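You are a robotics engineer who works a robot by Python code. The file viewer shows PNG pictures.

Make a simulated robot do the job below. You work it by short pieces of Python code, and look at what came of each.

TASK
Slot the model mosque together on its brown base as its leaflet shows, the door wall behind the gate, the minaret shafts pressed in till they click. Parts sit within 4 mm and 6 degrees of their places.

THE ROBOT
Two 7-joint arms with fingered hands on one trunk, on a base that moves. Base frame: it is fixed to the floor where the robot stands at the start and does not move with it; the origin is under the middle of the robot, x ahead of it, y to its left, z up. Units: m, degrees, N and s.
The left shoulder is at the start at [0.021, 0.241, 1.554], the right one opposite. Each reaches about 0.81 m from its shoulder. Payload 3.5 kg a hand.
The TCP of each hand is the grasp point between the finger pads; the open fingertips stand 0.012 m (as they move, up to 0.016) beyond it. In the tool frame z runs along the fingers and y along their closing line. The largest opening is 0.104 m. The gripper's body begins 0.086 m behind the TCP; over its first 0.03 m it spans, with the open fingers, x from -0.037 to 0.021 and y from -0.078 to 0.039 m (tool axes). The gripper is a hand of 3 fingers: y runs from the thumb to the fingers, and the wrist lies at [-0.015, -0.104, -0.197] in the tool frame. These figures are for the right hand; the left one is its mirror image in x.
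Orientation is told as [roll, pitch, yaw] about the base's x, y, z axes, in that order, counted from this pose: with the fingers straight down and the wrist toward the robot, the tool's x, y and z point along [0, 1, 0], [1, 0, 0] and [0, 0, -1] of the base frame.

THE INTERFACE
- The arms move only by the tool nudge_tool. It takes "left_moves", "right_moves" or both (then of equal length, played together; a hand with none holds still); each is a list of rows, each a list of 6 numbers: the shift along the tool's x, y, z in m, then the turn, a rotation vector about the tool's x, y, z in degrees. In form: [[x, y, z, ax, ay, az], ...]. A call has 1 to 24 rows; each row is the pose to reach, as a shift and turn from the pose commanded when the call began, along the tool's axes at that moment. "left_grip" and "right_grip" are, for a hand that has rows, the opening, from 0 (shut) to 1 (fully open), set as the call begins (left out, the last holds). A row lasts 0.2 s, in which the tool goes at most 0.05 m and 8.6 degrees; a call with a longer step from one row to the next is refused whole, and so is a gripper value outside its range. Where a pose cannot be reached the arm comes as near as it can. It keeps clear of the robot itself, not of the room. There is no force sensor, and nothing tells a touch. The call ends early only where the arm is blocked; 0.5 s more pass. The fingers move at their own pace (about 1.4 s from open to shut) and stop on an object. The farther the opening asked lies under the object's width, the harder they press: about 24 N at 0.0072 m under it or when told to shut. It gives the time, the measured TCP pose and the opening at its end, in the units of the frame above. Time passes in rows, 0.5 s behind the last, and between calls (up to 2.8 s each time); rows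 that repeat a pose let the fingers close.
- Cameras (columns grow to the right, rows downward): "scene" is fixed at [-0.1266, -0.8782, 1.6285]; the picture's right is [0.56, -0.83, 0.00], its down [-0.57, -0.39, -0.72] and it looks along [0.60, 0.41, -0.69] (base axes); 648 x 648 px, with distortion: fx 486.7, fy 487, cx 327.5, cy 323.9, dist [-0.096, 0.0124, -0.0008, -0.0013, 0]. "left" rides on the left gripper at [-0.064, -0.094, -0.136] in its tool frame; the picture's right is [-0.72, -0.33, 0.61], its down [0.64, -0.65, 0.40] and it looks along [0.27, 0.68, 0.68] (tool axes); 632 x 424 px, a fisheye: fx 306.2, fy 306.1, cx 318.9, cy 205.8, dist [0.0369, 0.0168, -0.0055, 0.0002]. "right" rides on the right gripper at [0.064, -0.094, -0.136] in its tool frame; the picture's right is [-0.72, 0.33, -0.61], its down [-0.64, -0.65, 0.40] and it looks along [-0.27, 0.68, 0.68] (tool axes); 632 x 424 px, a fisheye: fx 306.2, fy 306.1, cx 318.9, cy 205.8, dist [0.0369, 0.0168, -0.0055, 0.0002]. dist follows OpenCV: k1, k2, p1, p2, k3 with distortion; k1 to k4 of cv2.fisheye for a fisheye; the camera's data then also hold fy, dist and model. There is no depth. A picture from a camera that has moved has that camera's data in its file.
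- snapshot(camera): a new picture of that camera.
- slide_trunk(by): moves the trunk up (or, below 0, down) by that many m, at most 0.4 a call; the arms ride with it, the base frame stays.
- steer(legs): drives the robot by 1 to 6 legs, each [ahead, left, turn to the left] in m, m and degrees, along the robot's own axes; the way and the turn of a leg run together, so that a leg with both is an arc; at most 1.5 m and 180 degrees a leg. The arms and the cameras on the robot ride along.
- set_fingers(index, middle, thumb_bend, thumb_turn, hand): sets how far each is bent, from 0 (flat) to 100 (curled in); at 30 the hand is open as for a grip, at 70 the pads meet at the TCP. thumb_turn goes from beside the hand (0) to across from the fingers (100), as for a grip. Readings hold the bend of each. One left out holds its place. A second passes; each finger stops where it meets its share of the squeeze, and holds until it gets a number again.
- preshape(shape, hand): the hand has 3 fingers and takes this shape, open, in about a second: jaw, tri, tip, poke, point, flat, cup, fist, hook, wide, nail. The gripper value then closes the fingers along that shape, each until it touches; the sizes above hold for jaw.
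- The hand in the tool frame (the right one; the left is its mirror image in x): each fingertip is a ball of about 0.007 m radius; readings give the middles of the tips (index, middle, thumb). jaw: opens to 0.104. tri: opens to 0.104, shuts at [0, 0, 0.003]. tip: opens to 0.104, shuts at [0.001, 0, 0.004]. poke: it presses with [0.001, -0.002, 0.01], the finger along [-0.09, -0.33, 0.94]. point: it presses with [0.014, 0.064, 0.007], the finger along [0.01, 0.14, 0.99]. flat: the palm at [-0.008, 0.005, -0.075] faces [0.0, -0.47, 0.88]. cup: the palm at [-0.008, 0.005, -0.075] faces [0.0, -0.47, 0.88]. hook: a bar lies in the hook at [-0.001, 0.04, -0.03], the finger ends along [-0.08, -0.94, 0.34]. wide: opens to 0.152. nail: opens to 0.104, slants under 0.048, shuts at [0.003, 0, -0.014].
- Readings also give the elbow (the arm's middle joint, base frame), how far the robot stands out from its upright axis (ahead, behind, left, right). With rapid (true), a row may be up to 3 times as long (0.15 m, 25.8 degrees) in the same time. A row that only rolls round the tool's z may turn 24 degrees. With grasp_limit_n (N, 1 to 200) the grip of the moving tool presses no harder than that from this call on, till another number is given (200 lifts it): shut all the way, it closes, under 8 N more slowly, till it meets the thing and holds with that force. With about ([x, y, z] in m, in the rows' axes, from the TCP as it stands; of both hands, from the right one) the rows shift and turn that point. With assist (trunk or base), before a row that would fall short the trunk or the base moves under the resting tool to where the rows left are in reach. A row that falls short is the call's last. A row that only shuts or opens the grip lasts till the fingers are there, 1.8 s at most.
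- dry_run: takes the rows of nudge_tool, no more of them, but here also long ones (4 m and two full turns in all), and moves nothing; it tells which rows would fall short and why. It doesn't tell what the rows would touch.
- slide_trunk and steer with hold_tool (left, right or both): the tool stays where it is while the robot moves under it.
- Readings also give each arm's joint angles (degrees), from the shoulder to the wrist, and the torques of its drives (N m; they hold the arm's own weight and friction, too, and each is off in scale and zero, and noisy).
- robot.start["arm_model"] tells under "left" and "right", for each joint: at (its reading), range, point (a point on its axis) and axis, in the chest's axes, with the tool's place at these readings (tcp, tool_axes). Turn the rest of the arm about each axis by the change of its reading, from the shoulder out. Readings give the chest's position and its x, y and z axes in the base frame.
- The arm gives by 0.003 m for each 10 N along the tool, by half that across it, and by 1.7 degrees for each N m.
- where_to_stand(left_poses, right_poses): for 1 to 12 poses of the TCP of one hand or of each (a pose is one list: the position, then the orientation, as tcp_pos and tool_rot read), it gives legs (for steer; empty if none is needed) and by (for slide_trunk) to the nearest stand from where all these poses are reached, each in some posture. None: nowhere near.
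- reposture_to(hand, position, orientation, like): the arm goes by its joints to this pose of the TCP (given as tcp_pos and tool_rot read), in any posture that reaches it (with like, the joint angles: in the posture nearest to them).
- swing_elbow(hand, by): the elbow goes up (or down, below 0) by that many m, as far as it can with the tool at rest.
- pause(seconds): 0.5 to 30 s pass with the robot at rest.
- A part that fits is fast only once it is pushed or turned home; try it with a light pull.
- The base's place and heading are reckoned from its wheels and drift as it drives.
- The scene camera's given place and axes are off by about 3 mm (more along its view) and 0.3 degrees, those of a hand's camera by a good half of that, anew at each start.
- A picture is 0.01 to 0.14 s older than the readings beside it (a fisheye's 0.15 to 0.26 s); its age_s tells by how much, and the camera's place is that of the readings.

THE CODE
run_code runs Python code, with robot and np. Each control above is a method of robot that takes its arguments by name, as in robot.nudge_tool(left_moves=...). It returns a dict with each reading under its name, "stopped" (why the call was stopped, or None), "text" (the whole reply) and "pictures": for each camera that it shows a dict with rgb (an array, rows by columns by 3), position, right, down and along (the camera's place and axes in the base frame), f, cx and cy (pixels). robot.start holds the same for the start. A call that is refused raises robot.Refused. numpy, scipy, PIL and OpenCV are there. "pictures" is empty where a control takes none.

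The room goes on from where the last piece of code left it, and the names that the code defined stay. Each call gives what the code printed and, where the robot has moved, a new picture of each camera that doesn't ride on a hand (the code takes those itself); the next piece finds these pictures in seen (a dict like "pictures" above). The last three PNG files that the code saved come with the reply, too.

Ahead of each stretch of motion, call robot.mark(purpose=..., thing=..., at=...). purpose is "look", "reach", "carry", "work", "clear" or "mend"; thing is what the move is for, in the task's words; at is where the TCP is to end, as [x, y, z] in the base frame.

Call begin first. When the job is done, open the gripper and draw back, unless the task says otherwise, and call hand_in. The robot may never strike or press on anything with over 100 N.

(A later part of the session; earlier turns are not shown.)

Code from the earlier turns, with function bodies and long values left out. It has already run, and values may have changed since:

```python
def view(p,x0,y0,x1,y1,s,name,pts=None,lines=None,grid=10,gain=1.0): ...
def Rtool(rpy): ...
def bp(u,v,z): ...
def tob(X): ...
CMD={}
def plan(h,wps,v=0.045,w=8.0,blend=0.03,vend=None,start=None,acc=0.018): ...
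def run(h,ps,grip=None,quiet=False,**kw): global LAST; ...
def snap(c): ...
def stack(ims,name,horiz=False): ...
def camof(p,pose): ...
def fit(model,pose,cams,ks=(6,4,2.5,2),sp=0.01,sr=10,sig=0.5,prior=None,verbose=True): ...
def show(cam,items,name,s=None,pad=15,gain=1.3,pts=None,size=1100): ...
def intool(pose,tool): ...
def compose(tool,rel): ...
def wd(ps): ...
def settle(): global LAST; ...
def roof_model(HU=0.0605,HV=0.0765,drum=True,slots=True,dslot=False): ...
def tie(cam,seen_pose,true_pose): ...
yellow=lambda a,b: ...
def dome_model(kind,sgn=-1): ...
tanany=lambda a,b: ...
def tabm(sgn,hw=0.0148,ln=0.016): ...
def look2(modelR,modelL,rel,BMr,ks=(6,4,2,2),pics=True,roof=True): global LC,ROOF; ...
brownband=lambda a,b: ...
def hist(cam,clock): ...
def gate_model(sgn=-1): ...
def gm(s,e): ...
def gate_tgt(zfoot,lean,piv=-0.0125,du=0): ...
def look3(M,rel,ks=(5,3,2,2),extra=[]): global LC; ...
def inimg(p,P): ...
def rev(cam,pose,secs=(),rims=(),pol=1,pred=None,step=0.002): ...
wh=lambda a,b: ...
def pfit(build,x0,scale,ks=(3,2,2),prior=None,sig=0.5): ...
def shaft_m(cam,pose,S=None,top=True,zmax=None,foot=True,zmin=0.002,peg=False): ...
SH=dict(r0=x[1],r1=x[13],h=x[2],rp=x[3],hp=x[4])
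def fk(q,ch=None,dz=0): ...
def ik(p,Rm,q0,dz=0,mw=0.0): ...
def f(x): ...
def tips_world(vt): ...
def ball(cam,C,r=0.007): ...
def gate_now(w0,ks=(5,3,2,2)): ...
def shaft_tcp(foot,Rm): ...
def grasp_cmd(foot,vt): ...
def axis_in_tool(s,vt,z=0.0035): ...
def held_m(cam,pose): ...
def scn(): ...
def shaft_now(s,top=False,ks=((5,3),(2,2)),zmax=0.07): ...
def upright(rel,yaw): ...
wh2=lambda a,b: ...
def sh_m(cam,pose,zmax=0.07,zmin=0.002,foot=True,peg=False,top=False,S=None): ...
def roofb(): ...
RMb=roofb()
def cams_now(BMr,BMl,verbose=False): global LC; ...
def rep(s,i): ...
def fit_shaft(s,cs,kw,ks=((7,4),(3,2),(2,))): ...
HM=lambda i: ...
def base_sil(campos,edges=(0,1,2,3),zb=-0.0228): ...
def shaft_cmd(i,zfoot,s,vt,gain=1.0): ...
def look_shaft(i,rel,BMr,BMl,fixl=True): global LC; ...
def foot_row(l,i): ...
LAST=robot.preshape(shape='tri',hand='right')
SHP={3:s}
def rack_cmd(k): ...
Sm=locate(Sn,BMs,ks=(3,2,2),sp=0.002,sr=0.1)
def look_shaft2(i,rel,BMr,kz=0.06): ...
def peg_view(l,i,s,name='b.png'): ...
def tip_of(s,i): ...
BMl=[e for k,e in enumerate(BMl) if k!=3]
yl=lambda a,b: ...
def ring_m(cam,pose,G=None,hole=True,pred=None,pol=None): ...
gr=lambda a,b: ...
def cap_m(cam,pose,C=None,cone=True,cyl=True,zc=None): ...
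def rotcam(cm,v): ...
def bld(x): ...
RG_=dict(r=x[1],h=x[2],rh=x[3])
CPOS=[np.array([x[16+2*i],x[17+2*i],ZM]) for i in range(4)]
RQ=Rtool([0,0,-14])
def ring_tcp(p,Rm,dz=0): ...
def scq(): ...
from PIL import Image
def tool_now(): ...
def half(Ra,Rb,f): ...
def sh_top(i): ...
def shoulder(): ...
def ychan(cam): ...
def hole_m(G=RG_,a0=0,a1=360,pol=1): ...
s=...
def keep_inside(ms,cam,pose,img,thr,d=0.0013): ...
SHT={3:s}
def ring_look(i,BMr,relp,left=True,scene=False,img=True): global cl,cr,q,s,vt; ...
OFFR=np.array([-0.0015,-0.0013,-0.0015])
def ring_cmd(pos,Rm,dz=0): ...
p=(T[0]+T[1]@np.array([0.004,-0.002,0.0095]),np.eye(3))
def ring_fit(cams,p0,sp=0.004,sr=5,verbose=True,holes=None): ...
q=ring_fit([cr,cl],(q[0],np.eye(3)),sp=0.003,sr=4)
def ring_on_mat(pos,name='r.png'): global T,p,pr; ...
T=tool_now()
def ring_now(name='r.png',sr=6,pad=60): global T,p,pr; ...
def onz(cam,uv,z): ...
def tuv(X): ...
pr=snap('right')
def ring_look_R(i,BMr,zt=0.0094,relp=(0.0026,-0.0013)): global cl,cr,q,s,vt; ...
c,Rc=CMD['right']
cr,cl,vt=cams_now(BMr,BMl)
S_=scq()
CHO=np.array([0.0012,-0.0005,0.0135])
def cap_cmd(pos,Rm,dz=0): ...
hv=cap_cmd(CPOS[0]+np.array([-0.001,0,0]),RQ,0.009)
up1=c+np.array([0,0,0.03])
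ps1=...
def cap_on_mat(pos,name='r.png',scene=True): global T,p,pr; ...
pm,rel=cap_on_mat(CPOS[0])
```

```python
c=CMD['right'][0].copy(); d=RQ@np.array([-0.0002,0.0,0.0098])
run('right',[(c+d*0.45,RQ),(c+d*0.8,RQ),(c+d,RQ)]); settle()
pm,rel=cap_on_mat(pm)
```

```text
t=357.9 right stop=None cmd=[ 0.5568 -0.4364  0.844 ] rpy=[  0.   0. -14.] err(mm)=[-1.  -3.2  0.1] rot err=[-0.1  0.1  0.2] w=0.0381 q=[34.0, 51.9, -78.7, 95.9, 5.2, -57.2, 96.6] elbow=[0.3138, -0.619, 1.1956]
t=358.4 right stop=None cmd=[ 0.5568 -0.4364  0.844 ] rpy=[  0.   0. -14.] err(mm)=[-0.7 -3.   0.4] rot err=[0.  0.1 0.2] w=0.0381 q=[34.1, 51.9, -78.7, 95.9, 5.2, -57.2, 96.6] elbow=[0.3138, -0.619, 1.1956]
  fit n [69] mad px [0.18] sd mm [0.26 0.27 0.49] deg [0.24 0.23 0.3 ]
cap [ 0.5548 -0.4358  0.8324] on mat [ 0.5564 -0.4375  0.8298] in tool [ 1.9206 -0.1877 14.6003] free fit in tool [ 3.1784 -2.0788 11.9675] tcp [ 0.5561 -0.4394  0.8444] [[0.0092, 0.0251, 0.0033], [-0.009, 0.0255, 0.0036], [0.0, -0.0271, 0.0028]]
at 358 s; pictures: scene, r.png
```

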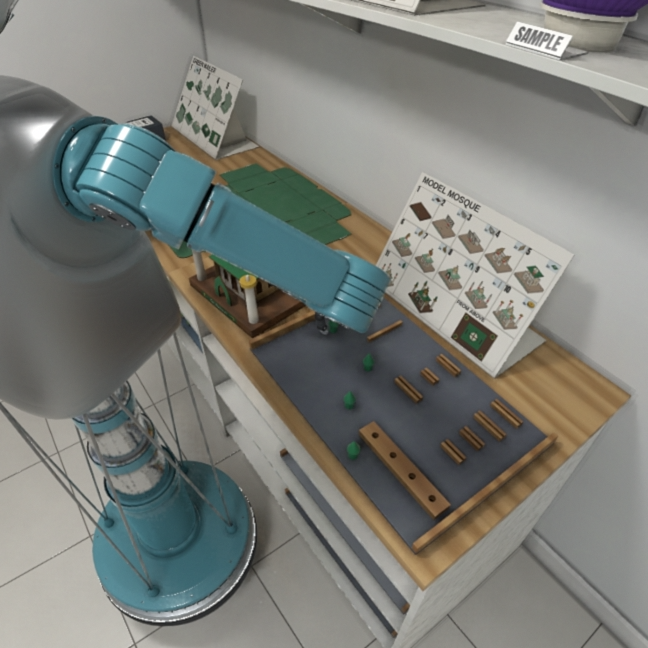

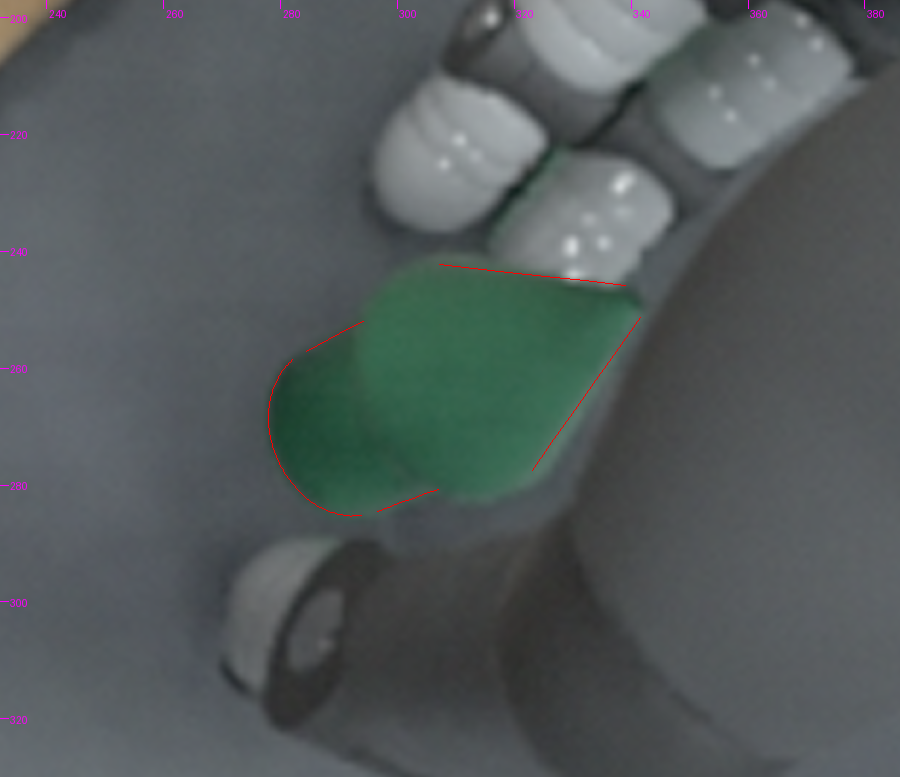

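```python
def cap_now(name='r.png',sr=6,p0=None):
    global p,T,pr
    T=tool_now(); pr=camof(snap('right'),T)
    p0=p0 or (T[0]+T[1]@np.array([0.0015,-0.001,0.0135]),np.eye(3)); p=p0
    for _ in range(5):
        p=fit(cap_m(pr,p),p,[pr],ks=(6,4,2) if _<2 else (2,1.5),sp=0.002,sr=sr,prior=p0,verbose=_==4)
    rel=intool(p,T); print('cap',p[0],'in tool', rel[0]*1000,'axis in tool',np.degrees(rel[1][:2,2]).round(1),'world tilt',np.degrees(p[1][:2,2]).round(1), LAST['right_fingertips'],LAST['right_width'])
    if name: show(pr,[(cap_m(pr,p),p)],name,pad=45,size=900,gain=1.6)
    return rel
run('right',[CMD['right']],grip=0.095,grasp_limit_n=6); print(LAST['right_fingertips']); settle()
rel=cap_now()
```

```text
t=359.7 right stop=None cmd=[ 0.5568 -0.4364  0.844 ] rpy=[  0.   0. -14.] err(mm)=[-0.7 -3.1  0.4] rot err=[0.  0.1 0.2] w=0.0147 q=[34.1, 51.9, -78.7, 95.9, 5.2, -57.2, 96.6] elbow=[0.3164, -0.6189, 1.1938]
[[0.0084, 0.0127, 0.0042], [-0.0101, 0.0124, 0.0041], [0.0015, -0.0146, 0.0023]]
t=360.2 right stop=None cmd=[ 0.5568 -0.4364  0.844 ] rpy=[  0.   0. -14.] err(mm)=[-0.7 -3.1  0.4] rot err=[0.  0.1 0.2] w=0.0134 q=[34.1, 51.9, -78.7, 95.9, 5.2, -57.2, 96.6] elbow=[0.3148, -0.617, 1.1958]
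  fit n [49] mad px [0.28] sd mm [0.57 0.52 1.16] deg [0.9  0.79 5.99]
cap [ 0.5546 -0.4352  0.8342] in tool [ 3.837  -2.4614 10.2182] axis in tool [0.1 2.6] world tilt [ 2.7 -0.5] [[0.0089, 0.0119, 0.0043], [-0.0101, 0.0124, 0.0041], [0.0004, -0.014, 0.0017]] 0.0134
at 360 s; pictures: scene, r.png
```

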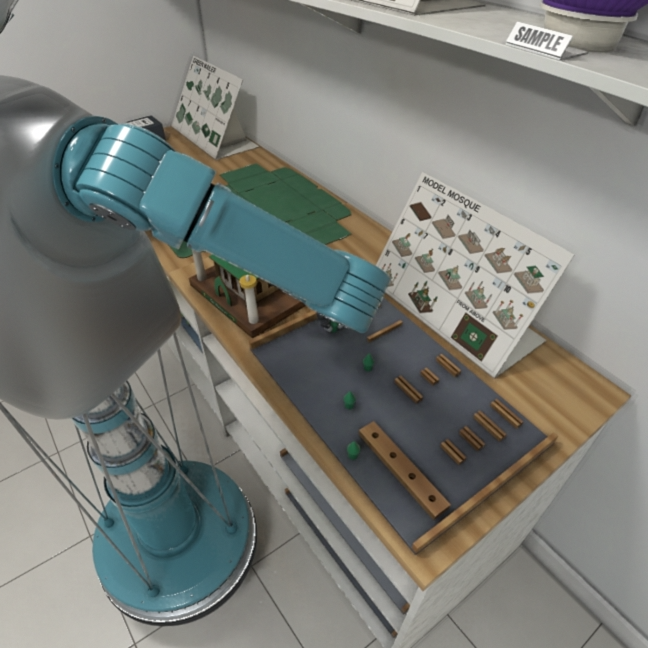

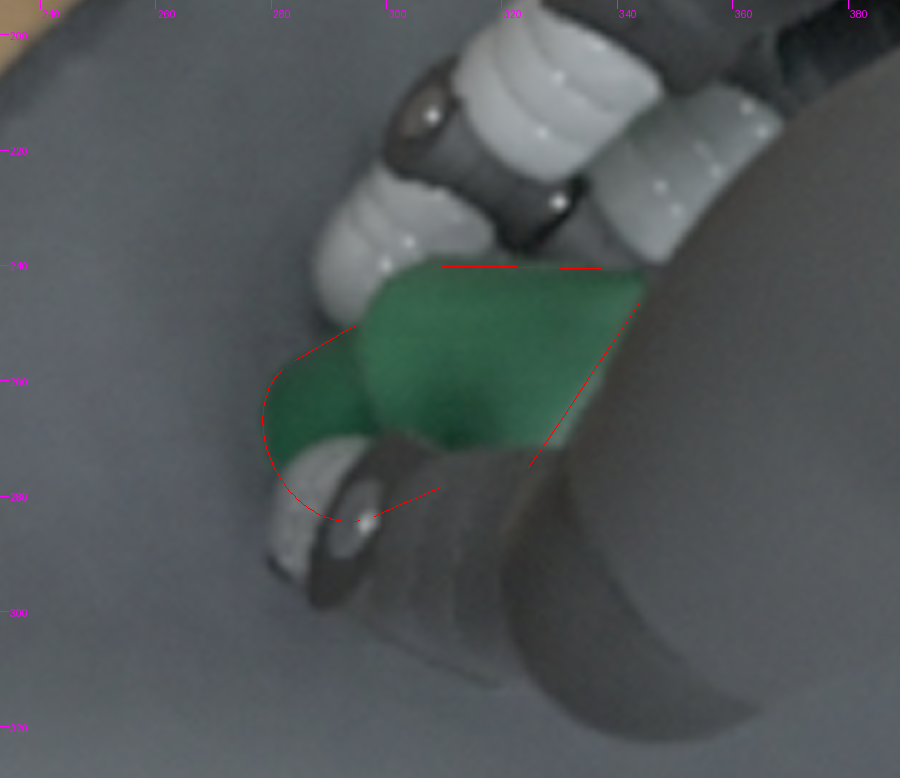

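```python
c=CMD['right'][0].copy()
robot.mark(purpose='carry',thing='minaret cap',at=[float(x) for x in np.round(bp(0.074,0.11,0.132),4)])
run('right',[(c+np.array([0,0,0.004]),RQ),(c+np.array([0,0,0.011]),RQ)]); 
rel=cap_now()
```

```text
t=361.0 right stop=None cmd=[ 0.5568 -0.4364  0.855 ] rpy=[  0.   0. -14.] err(mm)=[-1.7 -1.9  1.7] rot err=[0.  0.1 0.2] w=0.0134 q=[34.5, 53.1, -78.2, 98.3, 6.1, -58.5, 95.9] elbow=[0.3162, -0.6205, 1.2005]
  fit n [51] mad px [0.29] sd mm [0.57 0.52 1.18] deg [0.95 0.81 5.99]
cap [ 0.5534 -0.4339  0.8466] in tool [ 3.8818 -2.6586 10.1358] axis in tool [0.1 2.7] world tilt [ 2.7 -0.6] [[0.0089, 0.0119, 0.0043], [-0.0101, 0.0124, 0.0041], [0.0004, -0.014, 0.0017]] 0.0134
at 361 s; pictures: scene, r.png
```

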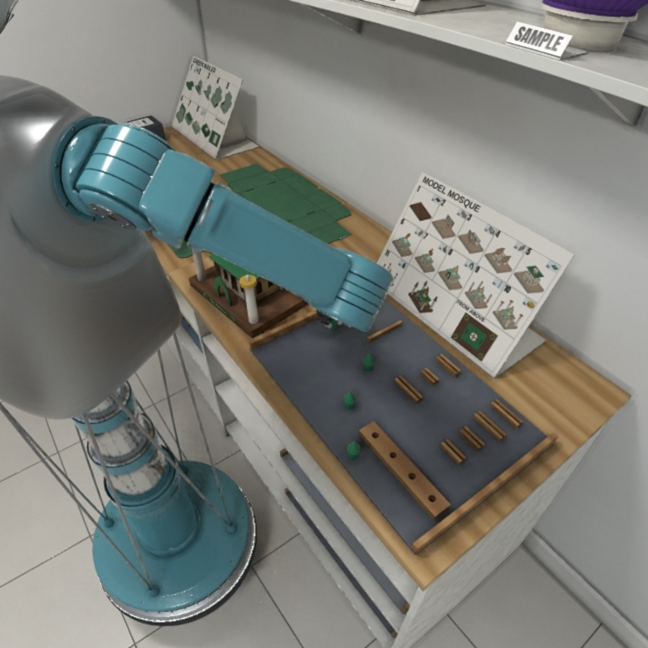

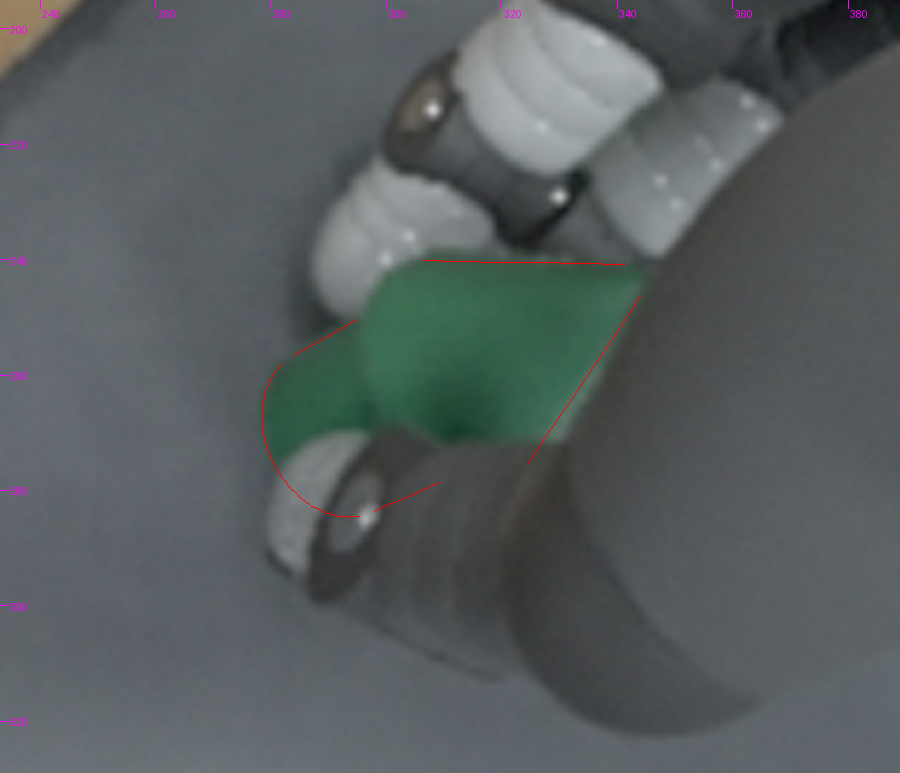

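```python
def sh_top(i):
    o,Rm=SHT.get(i,SHP[i]); return o+Rm[:,2]*SH['h']
TO=np.array([-0.0052,0.0008,-0.0032])
Rh=upright(rel,0); relp=np.array([0.0023,-0.0008,0.0133])
hov=sh_top(3)+np.array([0,0,0.027])-Rh@relp-TO
c=CMD['right'][0].copy()
wps=[(c+np.array([0.004,0.002,0.06]),RQ,0.03),(bp(0.075,-0.20,0.15),RQ),(bp(0.098,-0.11,0.176),Rtool([0,0,-10])),(bp(0.102,0.0,0.175),half(RQ,Rh,0.7)),(hov+np.array([0,0,0.012]),Rh),(hov,Rh,0.008)]
ps=plan('right',wps,v=0.042)
print(len(ps),wd(ps)); 
for a in ps: print(tob(a[0])[0].round(3), end=' ')
assert wd(ps).min()>=0.26
run('right',ps); settle()
pr=snap('right'); pl=snap('left')
BMr=base_sil(pr['position'],(1,2))+RMb
a=view(pl,365,135,420,215,11,'l.png',gain=1.5)
a=view(pr,230,210,370,320,7,'r.png',gain=1.5)
```

```text
14 [0.41 0.39 0.38 0.37 0.37 0.38 0.4  0.42 0.44 0.46 0.49 0.5  0.52 0.52]
[ 0.052 -0.249  0.026] [ 0.054 -0.247  0.056] [ 0.061 -0.233  0.093] [ 0.069 -0.213  0.128] [ 0.079 -0.184  0.154] [ 0.089 -0.146  0.166] [ 0.097 -0.106  0.174] [ 0.1   -0.066  0.176] [ 0.101 -0.025  0.175] [0.098 0.016 0.173] [0.09  0.056 0.17 ] [0.083 0.091 0.166] [0.08  0.107 0.161] [0.08  0.108 0.153] t=364.3 right stop=None cmd=[ 0.6624 -0.0933  0.9978] rpy=[ 0.1 -2.7 -0. ] err(mm)=[-1.1 -0.5 -0.8] rot err=[-0.4 -0.1  0.3] w=0.0133 q=[61.2, 1.7, -77.9, 65.7, 19.2, -74.5, 75.9] elbow=[0.4299, -0.3589, 1.2207]
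t=364.8 right stop=None cmd=[ 0.6624 -0.0933  0.9978] rpy=[ 0.1 -2.7 -0. ] err(mm)=[-1.2 -0.3 -0.8] rot err=[-0.3 -0.1  0.3] w=0.0144 q=[61.2, 1.7, -77.9, 65.7, 19.1, -74.5, 75.9] elbow=[0.4299, -0.3589, 1.2207]
at 365 s; pictures: scene, l.png, r.png
```

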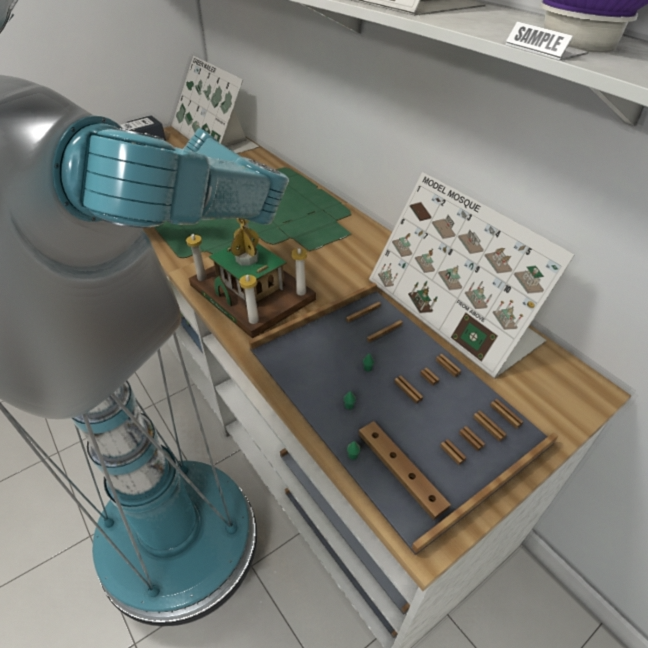

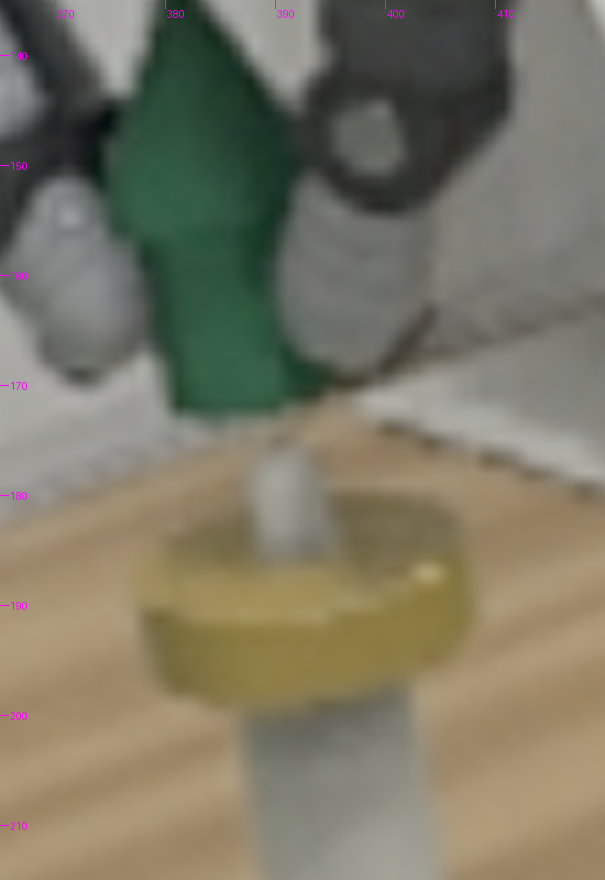

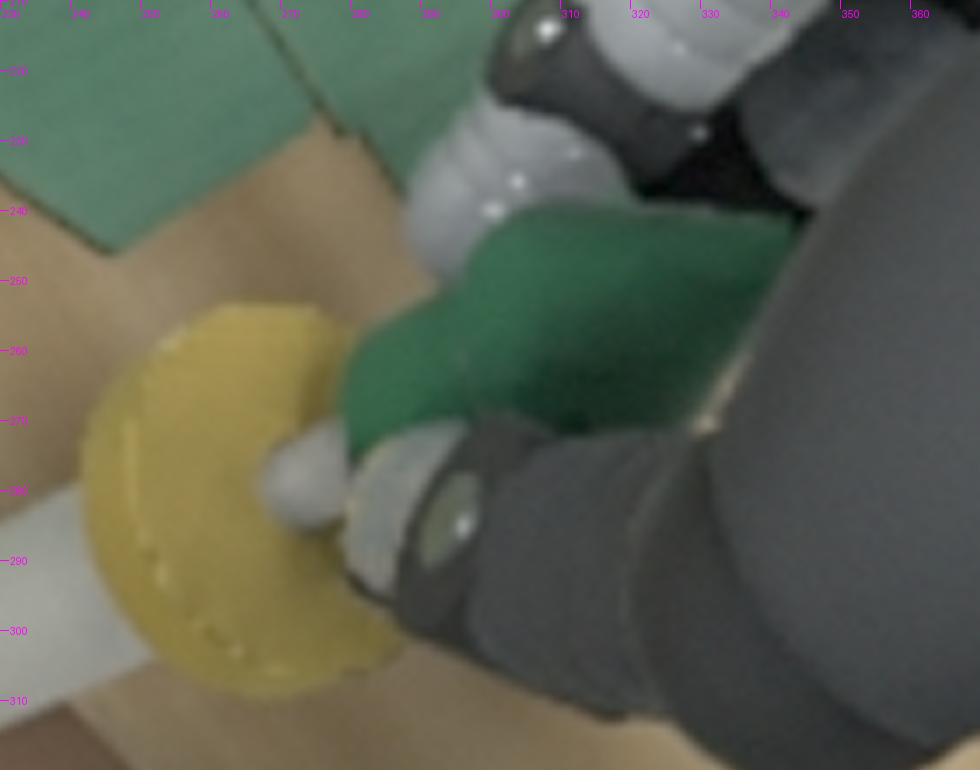

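```python
def gimg(cam):
    a=cam['rgb'].astype(float); return (a[...,1]-np.maximum(a[...,0],a[...,2]))/(a[...,1]+12)*255
def cap_fit(cams,p0,sp=0.003,sr=4,verbose=True):
    q=p0; gs=[gimg(c) for c in cams]
    for it in range(5):
        ms=[];cs=[]
        for k,c in enumerate(cams):
            dist=np.linalg.norm(c['position']-q[0])
            m=keep_inside(cap_m(c,q),c,q,gs[k],25,d=2.0*dist/c['f'])
            if m: ms.append(m); cs.append(c)
        q=fit(ms,q,cs,ks=(4,2.5,2) if it==0 else (2.5,1.5),sp=sp,sr=sr,prior=p0,verbose=verbose and it==4)
    return q
def cap_look(i,BMr,relp,left=True,scene=False,img=True,sp=0.002,sr=3):
    global cr,cl,vt,q,s,sc_
    cr,cl,vt=cams_now(BMr,BMl)
    p0=compose(vt,relp)
    cams=[cr]+([cl] if left else [])
    if scene:
        sc_=dict(Sm); sc_['rgb']=snap('scene')['rgb']; sc_.pop('_f',None); cams.append(sc_)
    q=cap_fit(cams,p0,sp=sp,sr=sr)
    s=SHT.get(i,SHP[i]); s0=s
    for it in range(2):
        s=fit([sh_m(c,s,zmax=0.085 if c is cr else 0.095) for c in cams],s,cams,ks=(3,2),sp=0.001,sr=0.7,prior=s0,verbose=it==1)
    top_=s[0]+s[1][:,2]*(SH['h']+RG_['h'])
    d=q[0]-top_; rl=intool(q,vt)
    print('shaft',tob(s[0])[0]*1000,np.degrees(s[1][:2,2]).round(1),'| cap-ringtop',(d*1000).round(1),'tilt',np.degrees(q[1][:2,2]).round(1),'in tool',(rl[0]*1000).round(1),np.degrees(rl[1][:2,2]).round(1),'tau',LAST['right_joint torques'][:4])
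    if img:
        rp=(s[0]+s[1][:,2]*SH['h'],s[1])
        ims=[show(c,[(cap_m(c,q),q),(ring_m(c,rp),rp),(sh_m(c,s,zmax=0.095,top=True,zmin=0.09,foot=False),s)],'t.png',pad=8,size=750,gain=1.6) for c in cams]
        stack(ims,'r.png',horiz=True)
    return d
relq=(relp,Rh.T)
d=cap_look(3,BMr,relq)
```

```text
tool err [-2.44 -1.23 -3.34] [-0.57 -0.31  0.28]
  fit n [48, 61] mad px [0.37, 0.2] sd mm [0.23 0.14 0.18] deg [0.41 0.55 3.  ]
  fit n [106, 119] mad px [0.1, 0.11] sd mm [0.15 0.13 0.26] deg [0.2  0.24 0.7 ]
shaft [ 73.7058 109.4407   0.732 ] [ 0.3 -0.2] | cap-ringtop [ 2.5 -1.1 18.1] tilt [ 0.3 -0.7] in tool [ 3.1 -0.8 12.7] [-1.2  3.3] tau [13.22, -2.19, 4.4, 3.63]
at 365 s; pictures: t.png, r.png
```

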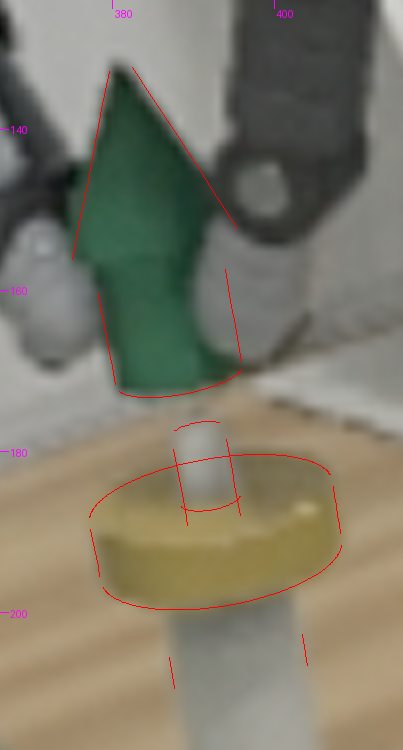

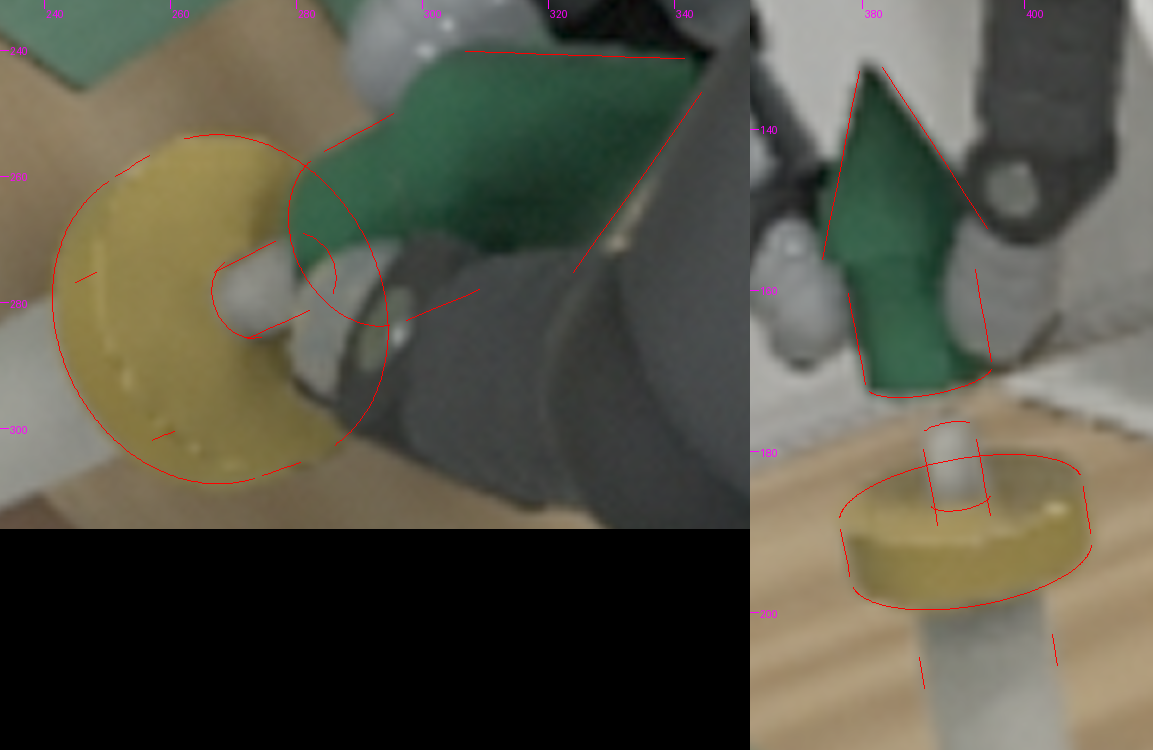

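```python
relq=intool(q,vt)
c,Rc=CMD['right']
run('right',[(c+np.array([-0.0022,0.001,-0.003]),Rc)]); settle()
d=cap_look(3,BMr,relq)
```

```text
t=365.5 right stop=None cmd=[ 0.6602 -0.0923  0.9948] rpy=[ 0.1 -2.7 -0. ] err(mm)=[-1.  -0.2 -1.2] rot err=[-0.3 -0.1  0.3] w=0.0145 q=[61.8, 1.8, -79.4, 65.9, 19.9, -74.3, 77.2] elbow=[0.4293, -0.3607, 1.222]
t=366.0 right stop=None cmd=[ 0.6602 -0.0923  0.9948] rpy=[ 0.1 -2.7 -0. ] err(mm)=[-1.2 -0.2 -1.4] rot err=[-0.3 -0.1  0.3] w=0.0145 q=[61.7, 1.8, -79.4, 65.9, 19.9, -74.3, 77.2] elbow=[0.4293, -0.3607, 1.222]
tool err [-2.24 -1.55 -3.38] [-0.5  -0.31  0.25]
  fit n [45, 62] mad px [0.48, 0.15] sd mm [0.24 0.14 0.17] deg [0.42 0.61 3.  ]
  fit n [107, 118] mad px [0.09, 0.13] sd mm [0.15 0.13 0.26] deg [0.2  0.24 0.7 ]
shaft [ 73.888  109.4095   0.6236] [ 0.2 -0.2] | cap-ringtop [ 0.1 -0.2 15.7] tilt [ 1.2 -0.9] in tool [ 3.2 -1.2 12.1] [-1.3  4.2] tau [13.05, -2.93, 4.42, 3.39]
at 366 s; pictures: scene, t.png, r.png
```

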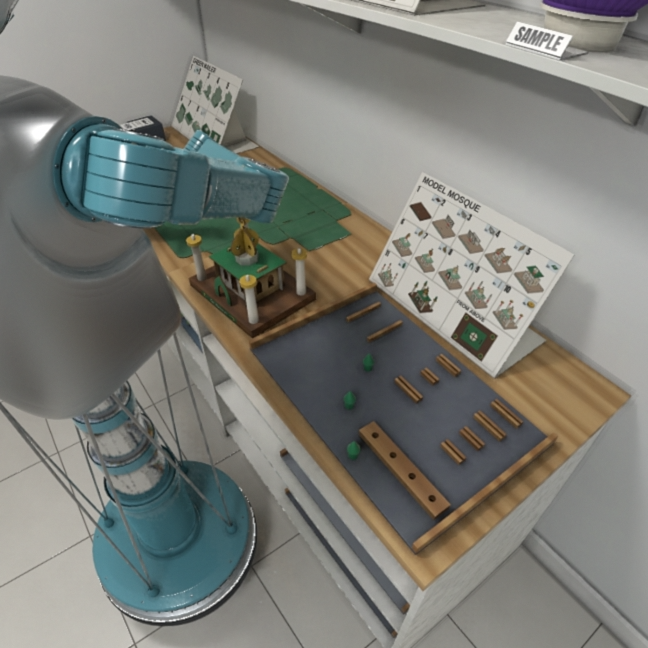

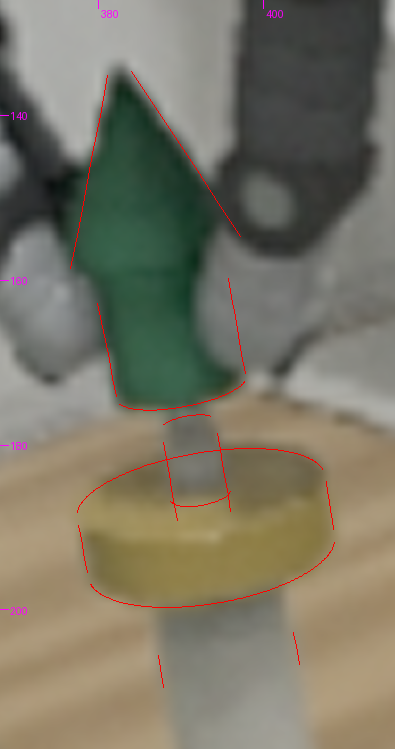

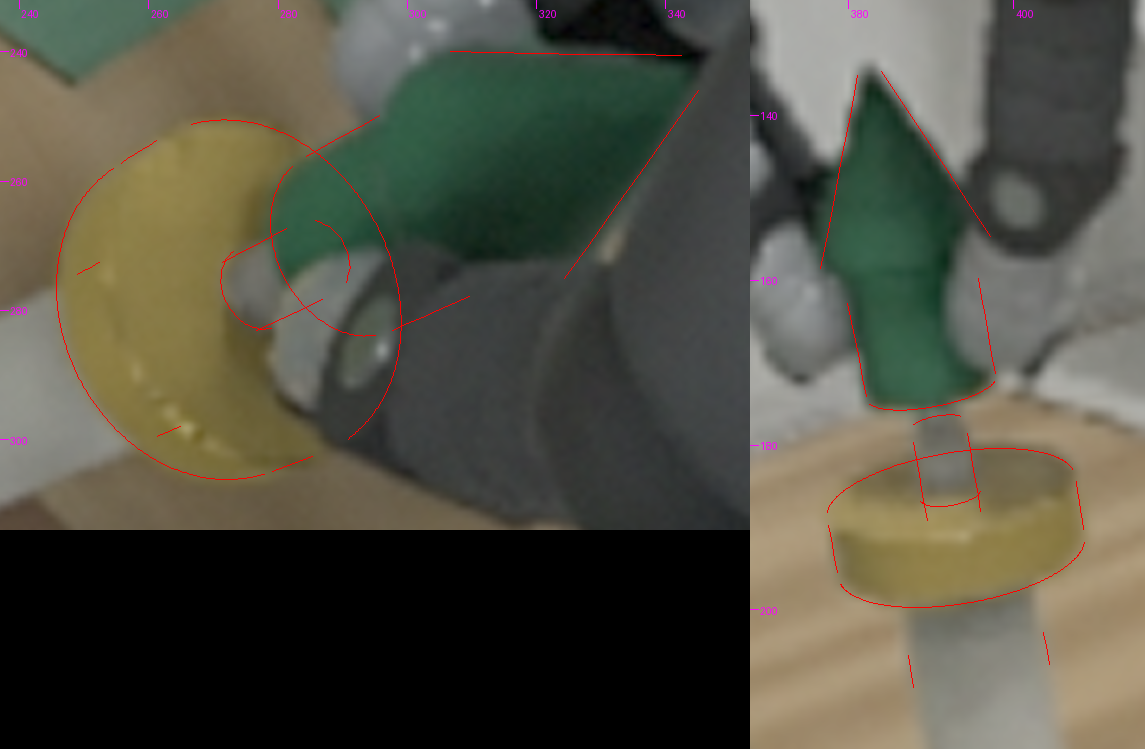

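```python
relq=intool(q,vt)
c,Rc=CMD['right']
run('right',[(c+np.array([0,0,-z]),Rc) for z in (0.003,0.006,0.0085)]); settle()
d=cap_look(3,BMr,relq)
```

```text
t=366.9 right stop=None cmd=[ 0.6602 -0.0923  0.9863] rpy=[ 0.1 -2.7 -0. ] err(mm)=[-2.  -0.5 -2.6] rot err=[-0.3 -0.1  0.3] w=0.0146 q=[61.0, 1.4, -79.7, 64.5, 19.3, -73.0, 77.3] elbow=[0.4266, -0.3609, 1.2161]
t=367.4 right stop=None cmd=[ 0.6602 -0.0923  0.9863] rpy=[ 0.1 -2.7 -0. ] err(mm)=[-1.9 -0.5 -2.5] rot err=[-0.3 -0.1  0.3] w=0.0146 q=[61.0, 1.4, -79.7, 64.5, 19.3, -73.0, 77.3] elbow=[0.4266, -0.3609, 1.2161]
tool err [-2.38 -1.1  -3.11] [-0.52 -0.26  0.29]
  fit n [50, 63] mad px [0.45, 0.24] sd mm [0.25 0.15 0.19] deg [0.44 0.6  3.  ]
  fit n [108, 118] mad px [0.09, 0.13] sd mm [0.15 0.13 0.26] deg [0.2  0.25 0.7 ]
shaft [ 73.8102 109.458    0.6862] [ 0.3 -0.2] | cap-ringtop [-0.1  0.2  7. ] tilt [ 0.8 -1.4] in tool [ 3.1 -1.  12.6] [-1.8  3.7] tau [13.17, -1.77, 4.18, 3.61]
at 367 s; pictures: scene, t.png, r.png
```

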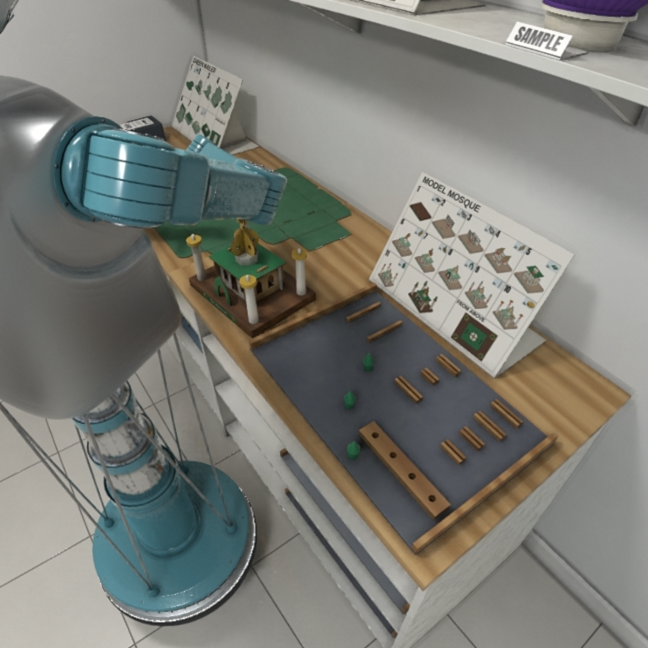

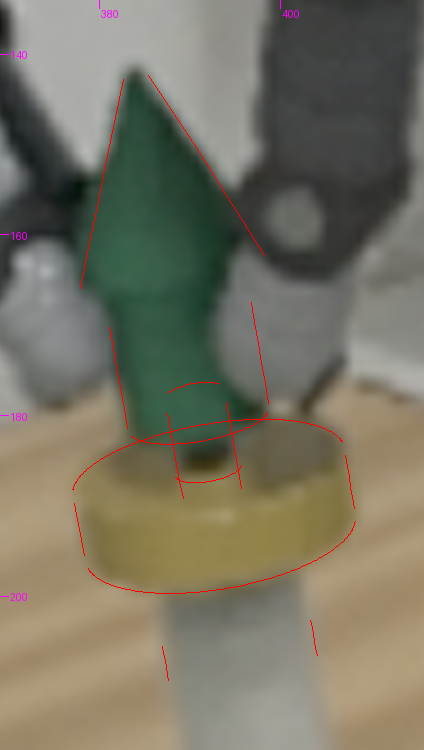

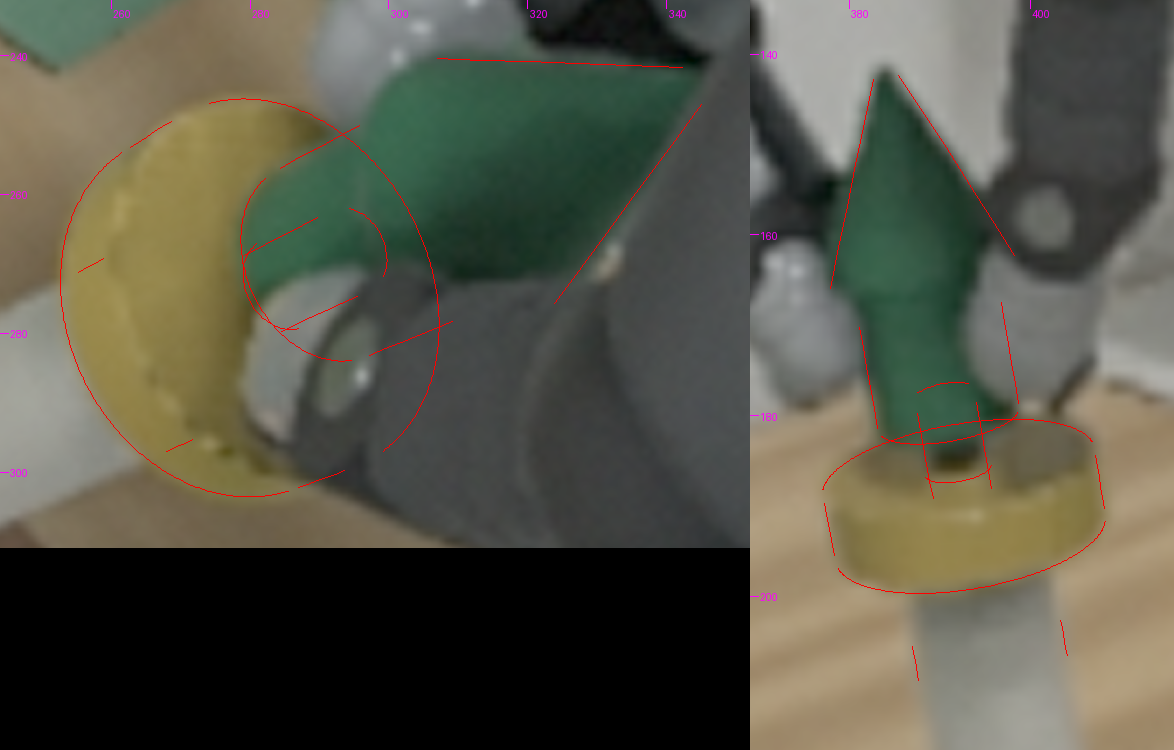

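```python
relq=intool(q,vt)
c,Rc=CMD['right']
run('right',[(c+np.array([0,0,-z]),Rc) for z in (0.003,0.0055,0.0075)]); settle()
d=cap_look(3,BMr,relq)
```

```text
t=368.3 right stop=None cmd=[ 0.6602 -0.0923  0.9788] rpy=[ 0.1 -2.7 -0. ] err(mm)=[-1.8 -1.7  0.3] rot err=[-0.3 -0.2  0.3] w=0.0149 q=[60.5, 1.1, -79.8, 63.4, 18.8, -72.0, 77.4] elbow=[0.4272, -0.3533, 1.216]
t=368.8 right stop=None cmd=[ 0.6602 -0.0923  0.9788] rpy=[ 0.1 -2.7 -0. ] err(mm)=[-2.  -1.7  0.5] rot err=[-0.3 -0.2  0.3] w=0.0119 q=[60.5, 1.1, -79.8, 63.5, 18.7, -72.0, 77.5] elbow=[0.4272, -0.3533, 1.216]
tool err [-2.17 -1.4  -2.35] [-0.46 -0.34  0.29]
  fit n [46, 58] mad px [0.37, 0.16] sd mm [0.23 0.14 0.19] deg [0.35 0.56 3.  ]
  fit n [110, 117] mad px [0.09, 0.12] sd mm [0.15 0.13 0.26] deg [0.19 0.24 0.7 ]
shaft [ 73.9259 109.4118   0.5781] [ 0.2 -0.2] | cap-ringtop [ 0.  -0.1  1.5] tilt [0.3 0.2] in tool [ 3.2 -1.3 11.4] [-0.2  3.3] tau [11.91, -0.83, 3.6, 2.87]
at 369 s; pictures: scene, t.png, r.png
```

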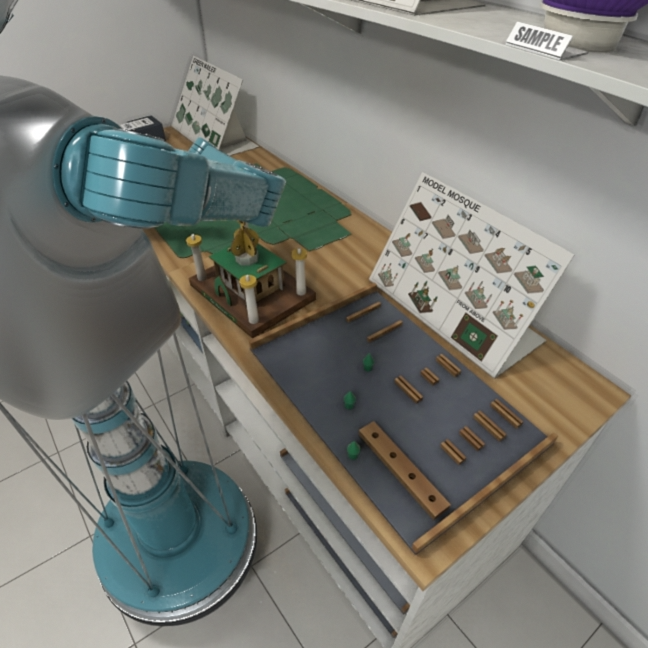

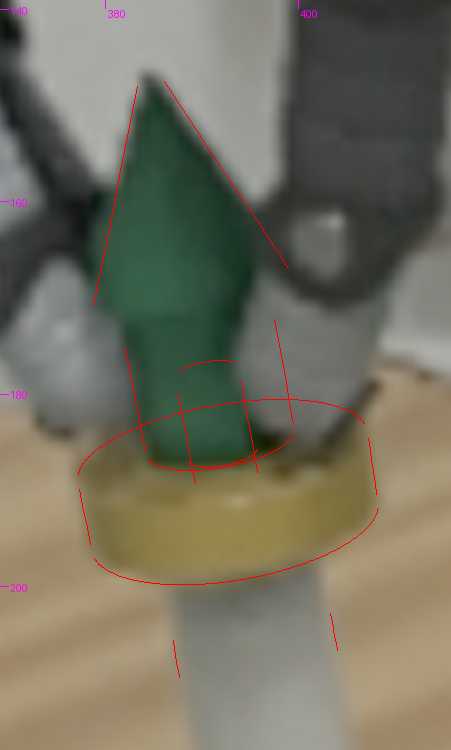

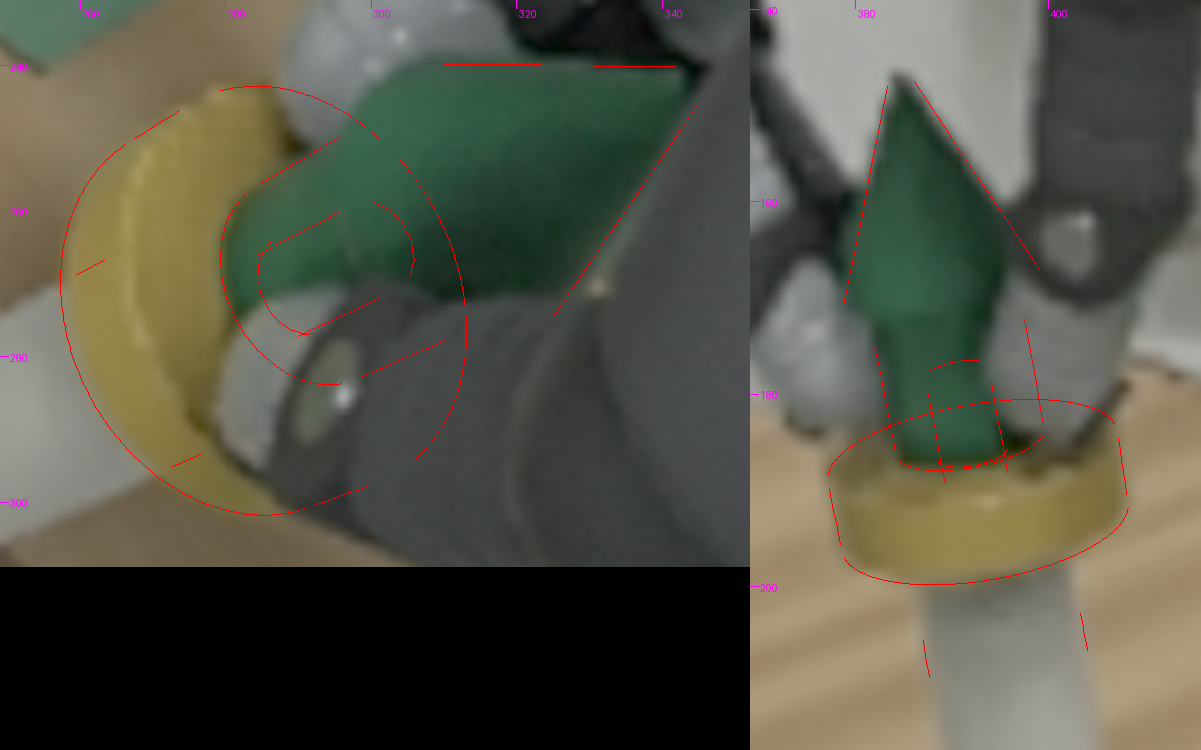

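```python
SHT[3]=s
c,Rc=CMD['right']
robot.mark(purpose='clear',thing='minaret cap',at=[float(x) for x in np.round(c+np.array([0,0,0.05]),4)])
run('right',[CMD['right']],grip=0.40,grasp_limit_n=6)
print(LAST['right_fingertips'])
d=cap_look(3,BMr,intool(q,vt))
```

```text
t=370.3 right stop=None cmd=[ 0.6602 -0.0923  0.9788] rpy=[ 0.1 -2.7 -0. ] err(mm)=[-1.9 -1.9 -1.8] rot err=[-0.2 -0.1  0.3] w=0.0399 q=[60.4, 1.1, -79.9, 63.3, 18.7, -71.9, 77.4] elbow=[0.4251, -0.3573, 1.2153]
[[0.0086, 0.0271, 0.0035], [-0.0088, 0.0283, 0.004], [0.0001, -0.0286, 0.0019]]
tool err [-1.81 -2.18 -3.59] [-0.53 -0.23  0.25]
  fit n [57, 73] mad px [0.2, 0.26] sd mm [0.15 0.12 0.17] deg [0.37 0.46 3.  ]
  fit n [108, 119] mad px [0.09, 0.12] sd mm [0.15 0.13 0.26] deg [0.19 0.24 0.7 ]
shaft [ 73.7663 109.4696   0.6574] [ 0.4 -0.3] | cap-ringtop [-0.8  0.2  1.6] tilt [ 0.6 -0.4] in tool [ 4.1 -2.  10. ] [-0.8  3.5] tau [12.91, -2.76, 4.35, 3.28]
at 370 s; pictures: scene, t.png, r.png
```

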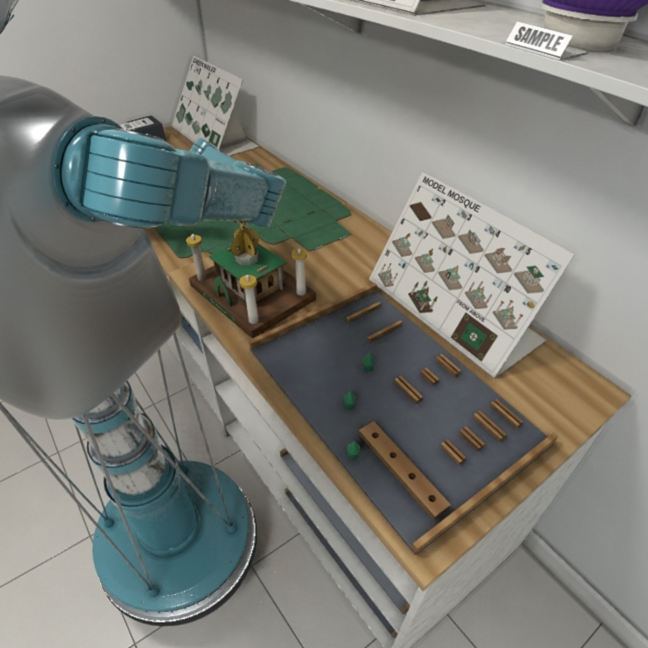

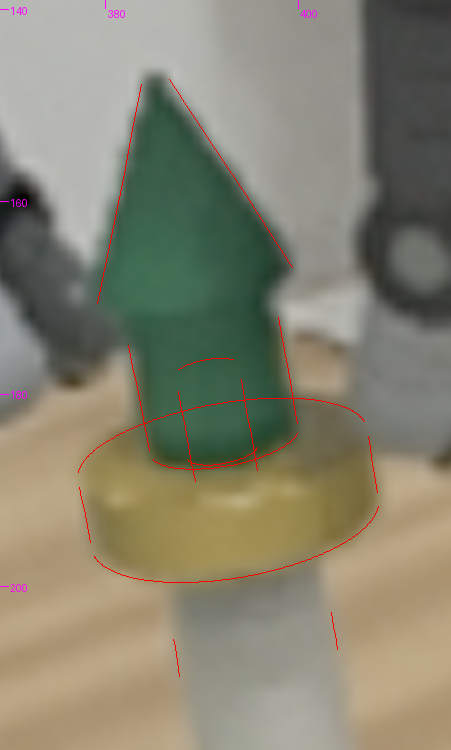

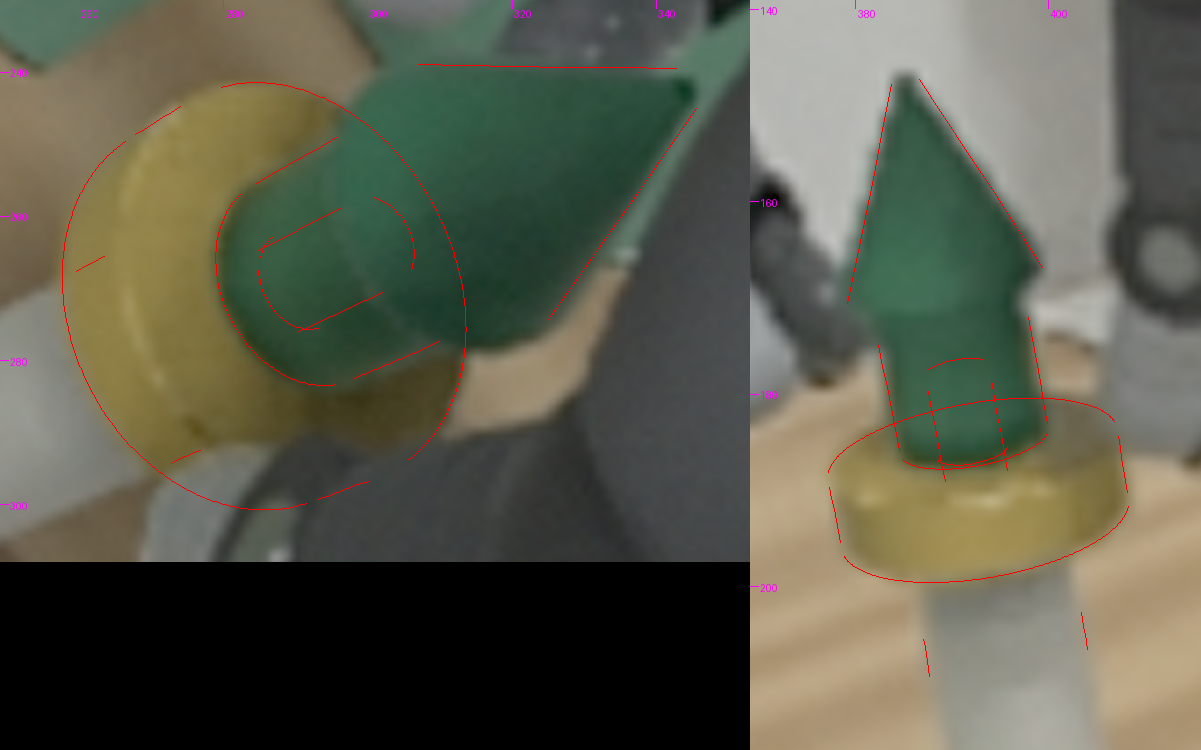

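```python
hv=cap_cmd(CPOS[1]+np.array([-0.001,0,0]),RQ,0.009)
up1=c+np.array([0,0,0.042])
ps1=plan('right',[(up1,Rc,0.02),(bp(0.094,0.05,0.182),Rc),(bp(0.102,-0.03,0.178),half(Rc,RQ,0.5)),(bp(0.09,-0.16,0.168),RQ),(hv+np.array([0.01,0.02,0.085]),RQ),(hv+np.array([0,0,0.035]),RQ),(hv,RQ,0.012)],blend=0.02)
print(len(ps1),wd(ps1))
for a in ps1: print(tob(a[0])[0].round(3), end=' ')
assert wd(ps1).min()>=0.26
robot.mark(purpose='reach',thing='minaret cap',at=[float(x) for x in np.round(hv+OFFR-np.array([0,0,0.009]),4)])
run('right',ps1); settle()
pm,rel=cap_on_mat(CPOS[1])
pl=snap('left'); Image.fromarray(pl['rgb'][80:380,330:632]).resize((906,900),Image.LANCZOS).save('l.png')
```

```text
17 [0.52 0.51 0.49 0.46 0.44 0.42 0.4  0.38 0.37 0.35 0.35 0.34 0.35 0.37 0.39 0.4  0.41]
[0.078 0.108 0.15 ] [0.079 0.103 0.172] [0.089 0.066 0.18 ] [0.097 0.022 0.181] [ 0.101 -0.022  0.178] [ 0.099 -0.067  0.175] [ 0.094 -0.111  0.172] [ 0.09  -0.156  0.168] [ 0.079 -0.197  0.155] [ 0.067 -0.237  0.14 ] [ 0.054 -0.278  0.125] [ 0.042 -0.318  0.11 ] [ 0.03  -0.358  0.094] [ 0.024 -0.38   0.058] [ 0.023 -0.386  0.033] [ 0.023 -0.386  0.02 ] [ 0.023 -0.386  0.009] t=374.2 right stop=None cmd=[ 0.4999 -0.563   0.8538] rpy=[  0.   0. -14.] err(mm)=[-2.5 -0.4 -0.2] rot err=[-0.2 -0.1  0.2] w=0.0402 q=[26.5, 72.1, -80.3, 101.7, -2.8, -42.4, 107.1] elbow=[0.2627, -0.686, 1.2609]
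t=374.7 right stop=None cmd=[ 0.4999 -0.563   0.8538] rpy=[  0.   0. -14.] err(mm)=[-2.5 -0.1 -0.1] rot err=[-0.2 -0.1  0.2] w=0.0402 q=[26.5, 72.1, -80.3, 101.8, -2.8, -42.5, 107.1] elbow=[0.2627, -0.686, 1.2609]
  fit n [69] mad px [0.14] sd mm [0.27 0.29 0.52] deg [0.23 0.23 0.3 ]
cap [ 0.4973 -0.5602  0.8322] on mat [ 0.4986 -0.5616  0.8298] in tool [ 1.7868  0.7163 23.8966] free fit in tool [ 2.8577 -0.9056 21.5039] tcp [ 0.4974 -0.5631  0.8537] [[0.0088, 0.028, 0.004], [-0.0088, 0.0283, 0.004], [0.0001, -0.0286, 0.0019]]
at 375 s; pictures: scene, r.png, l.png
```

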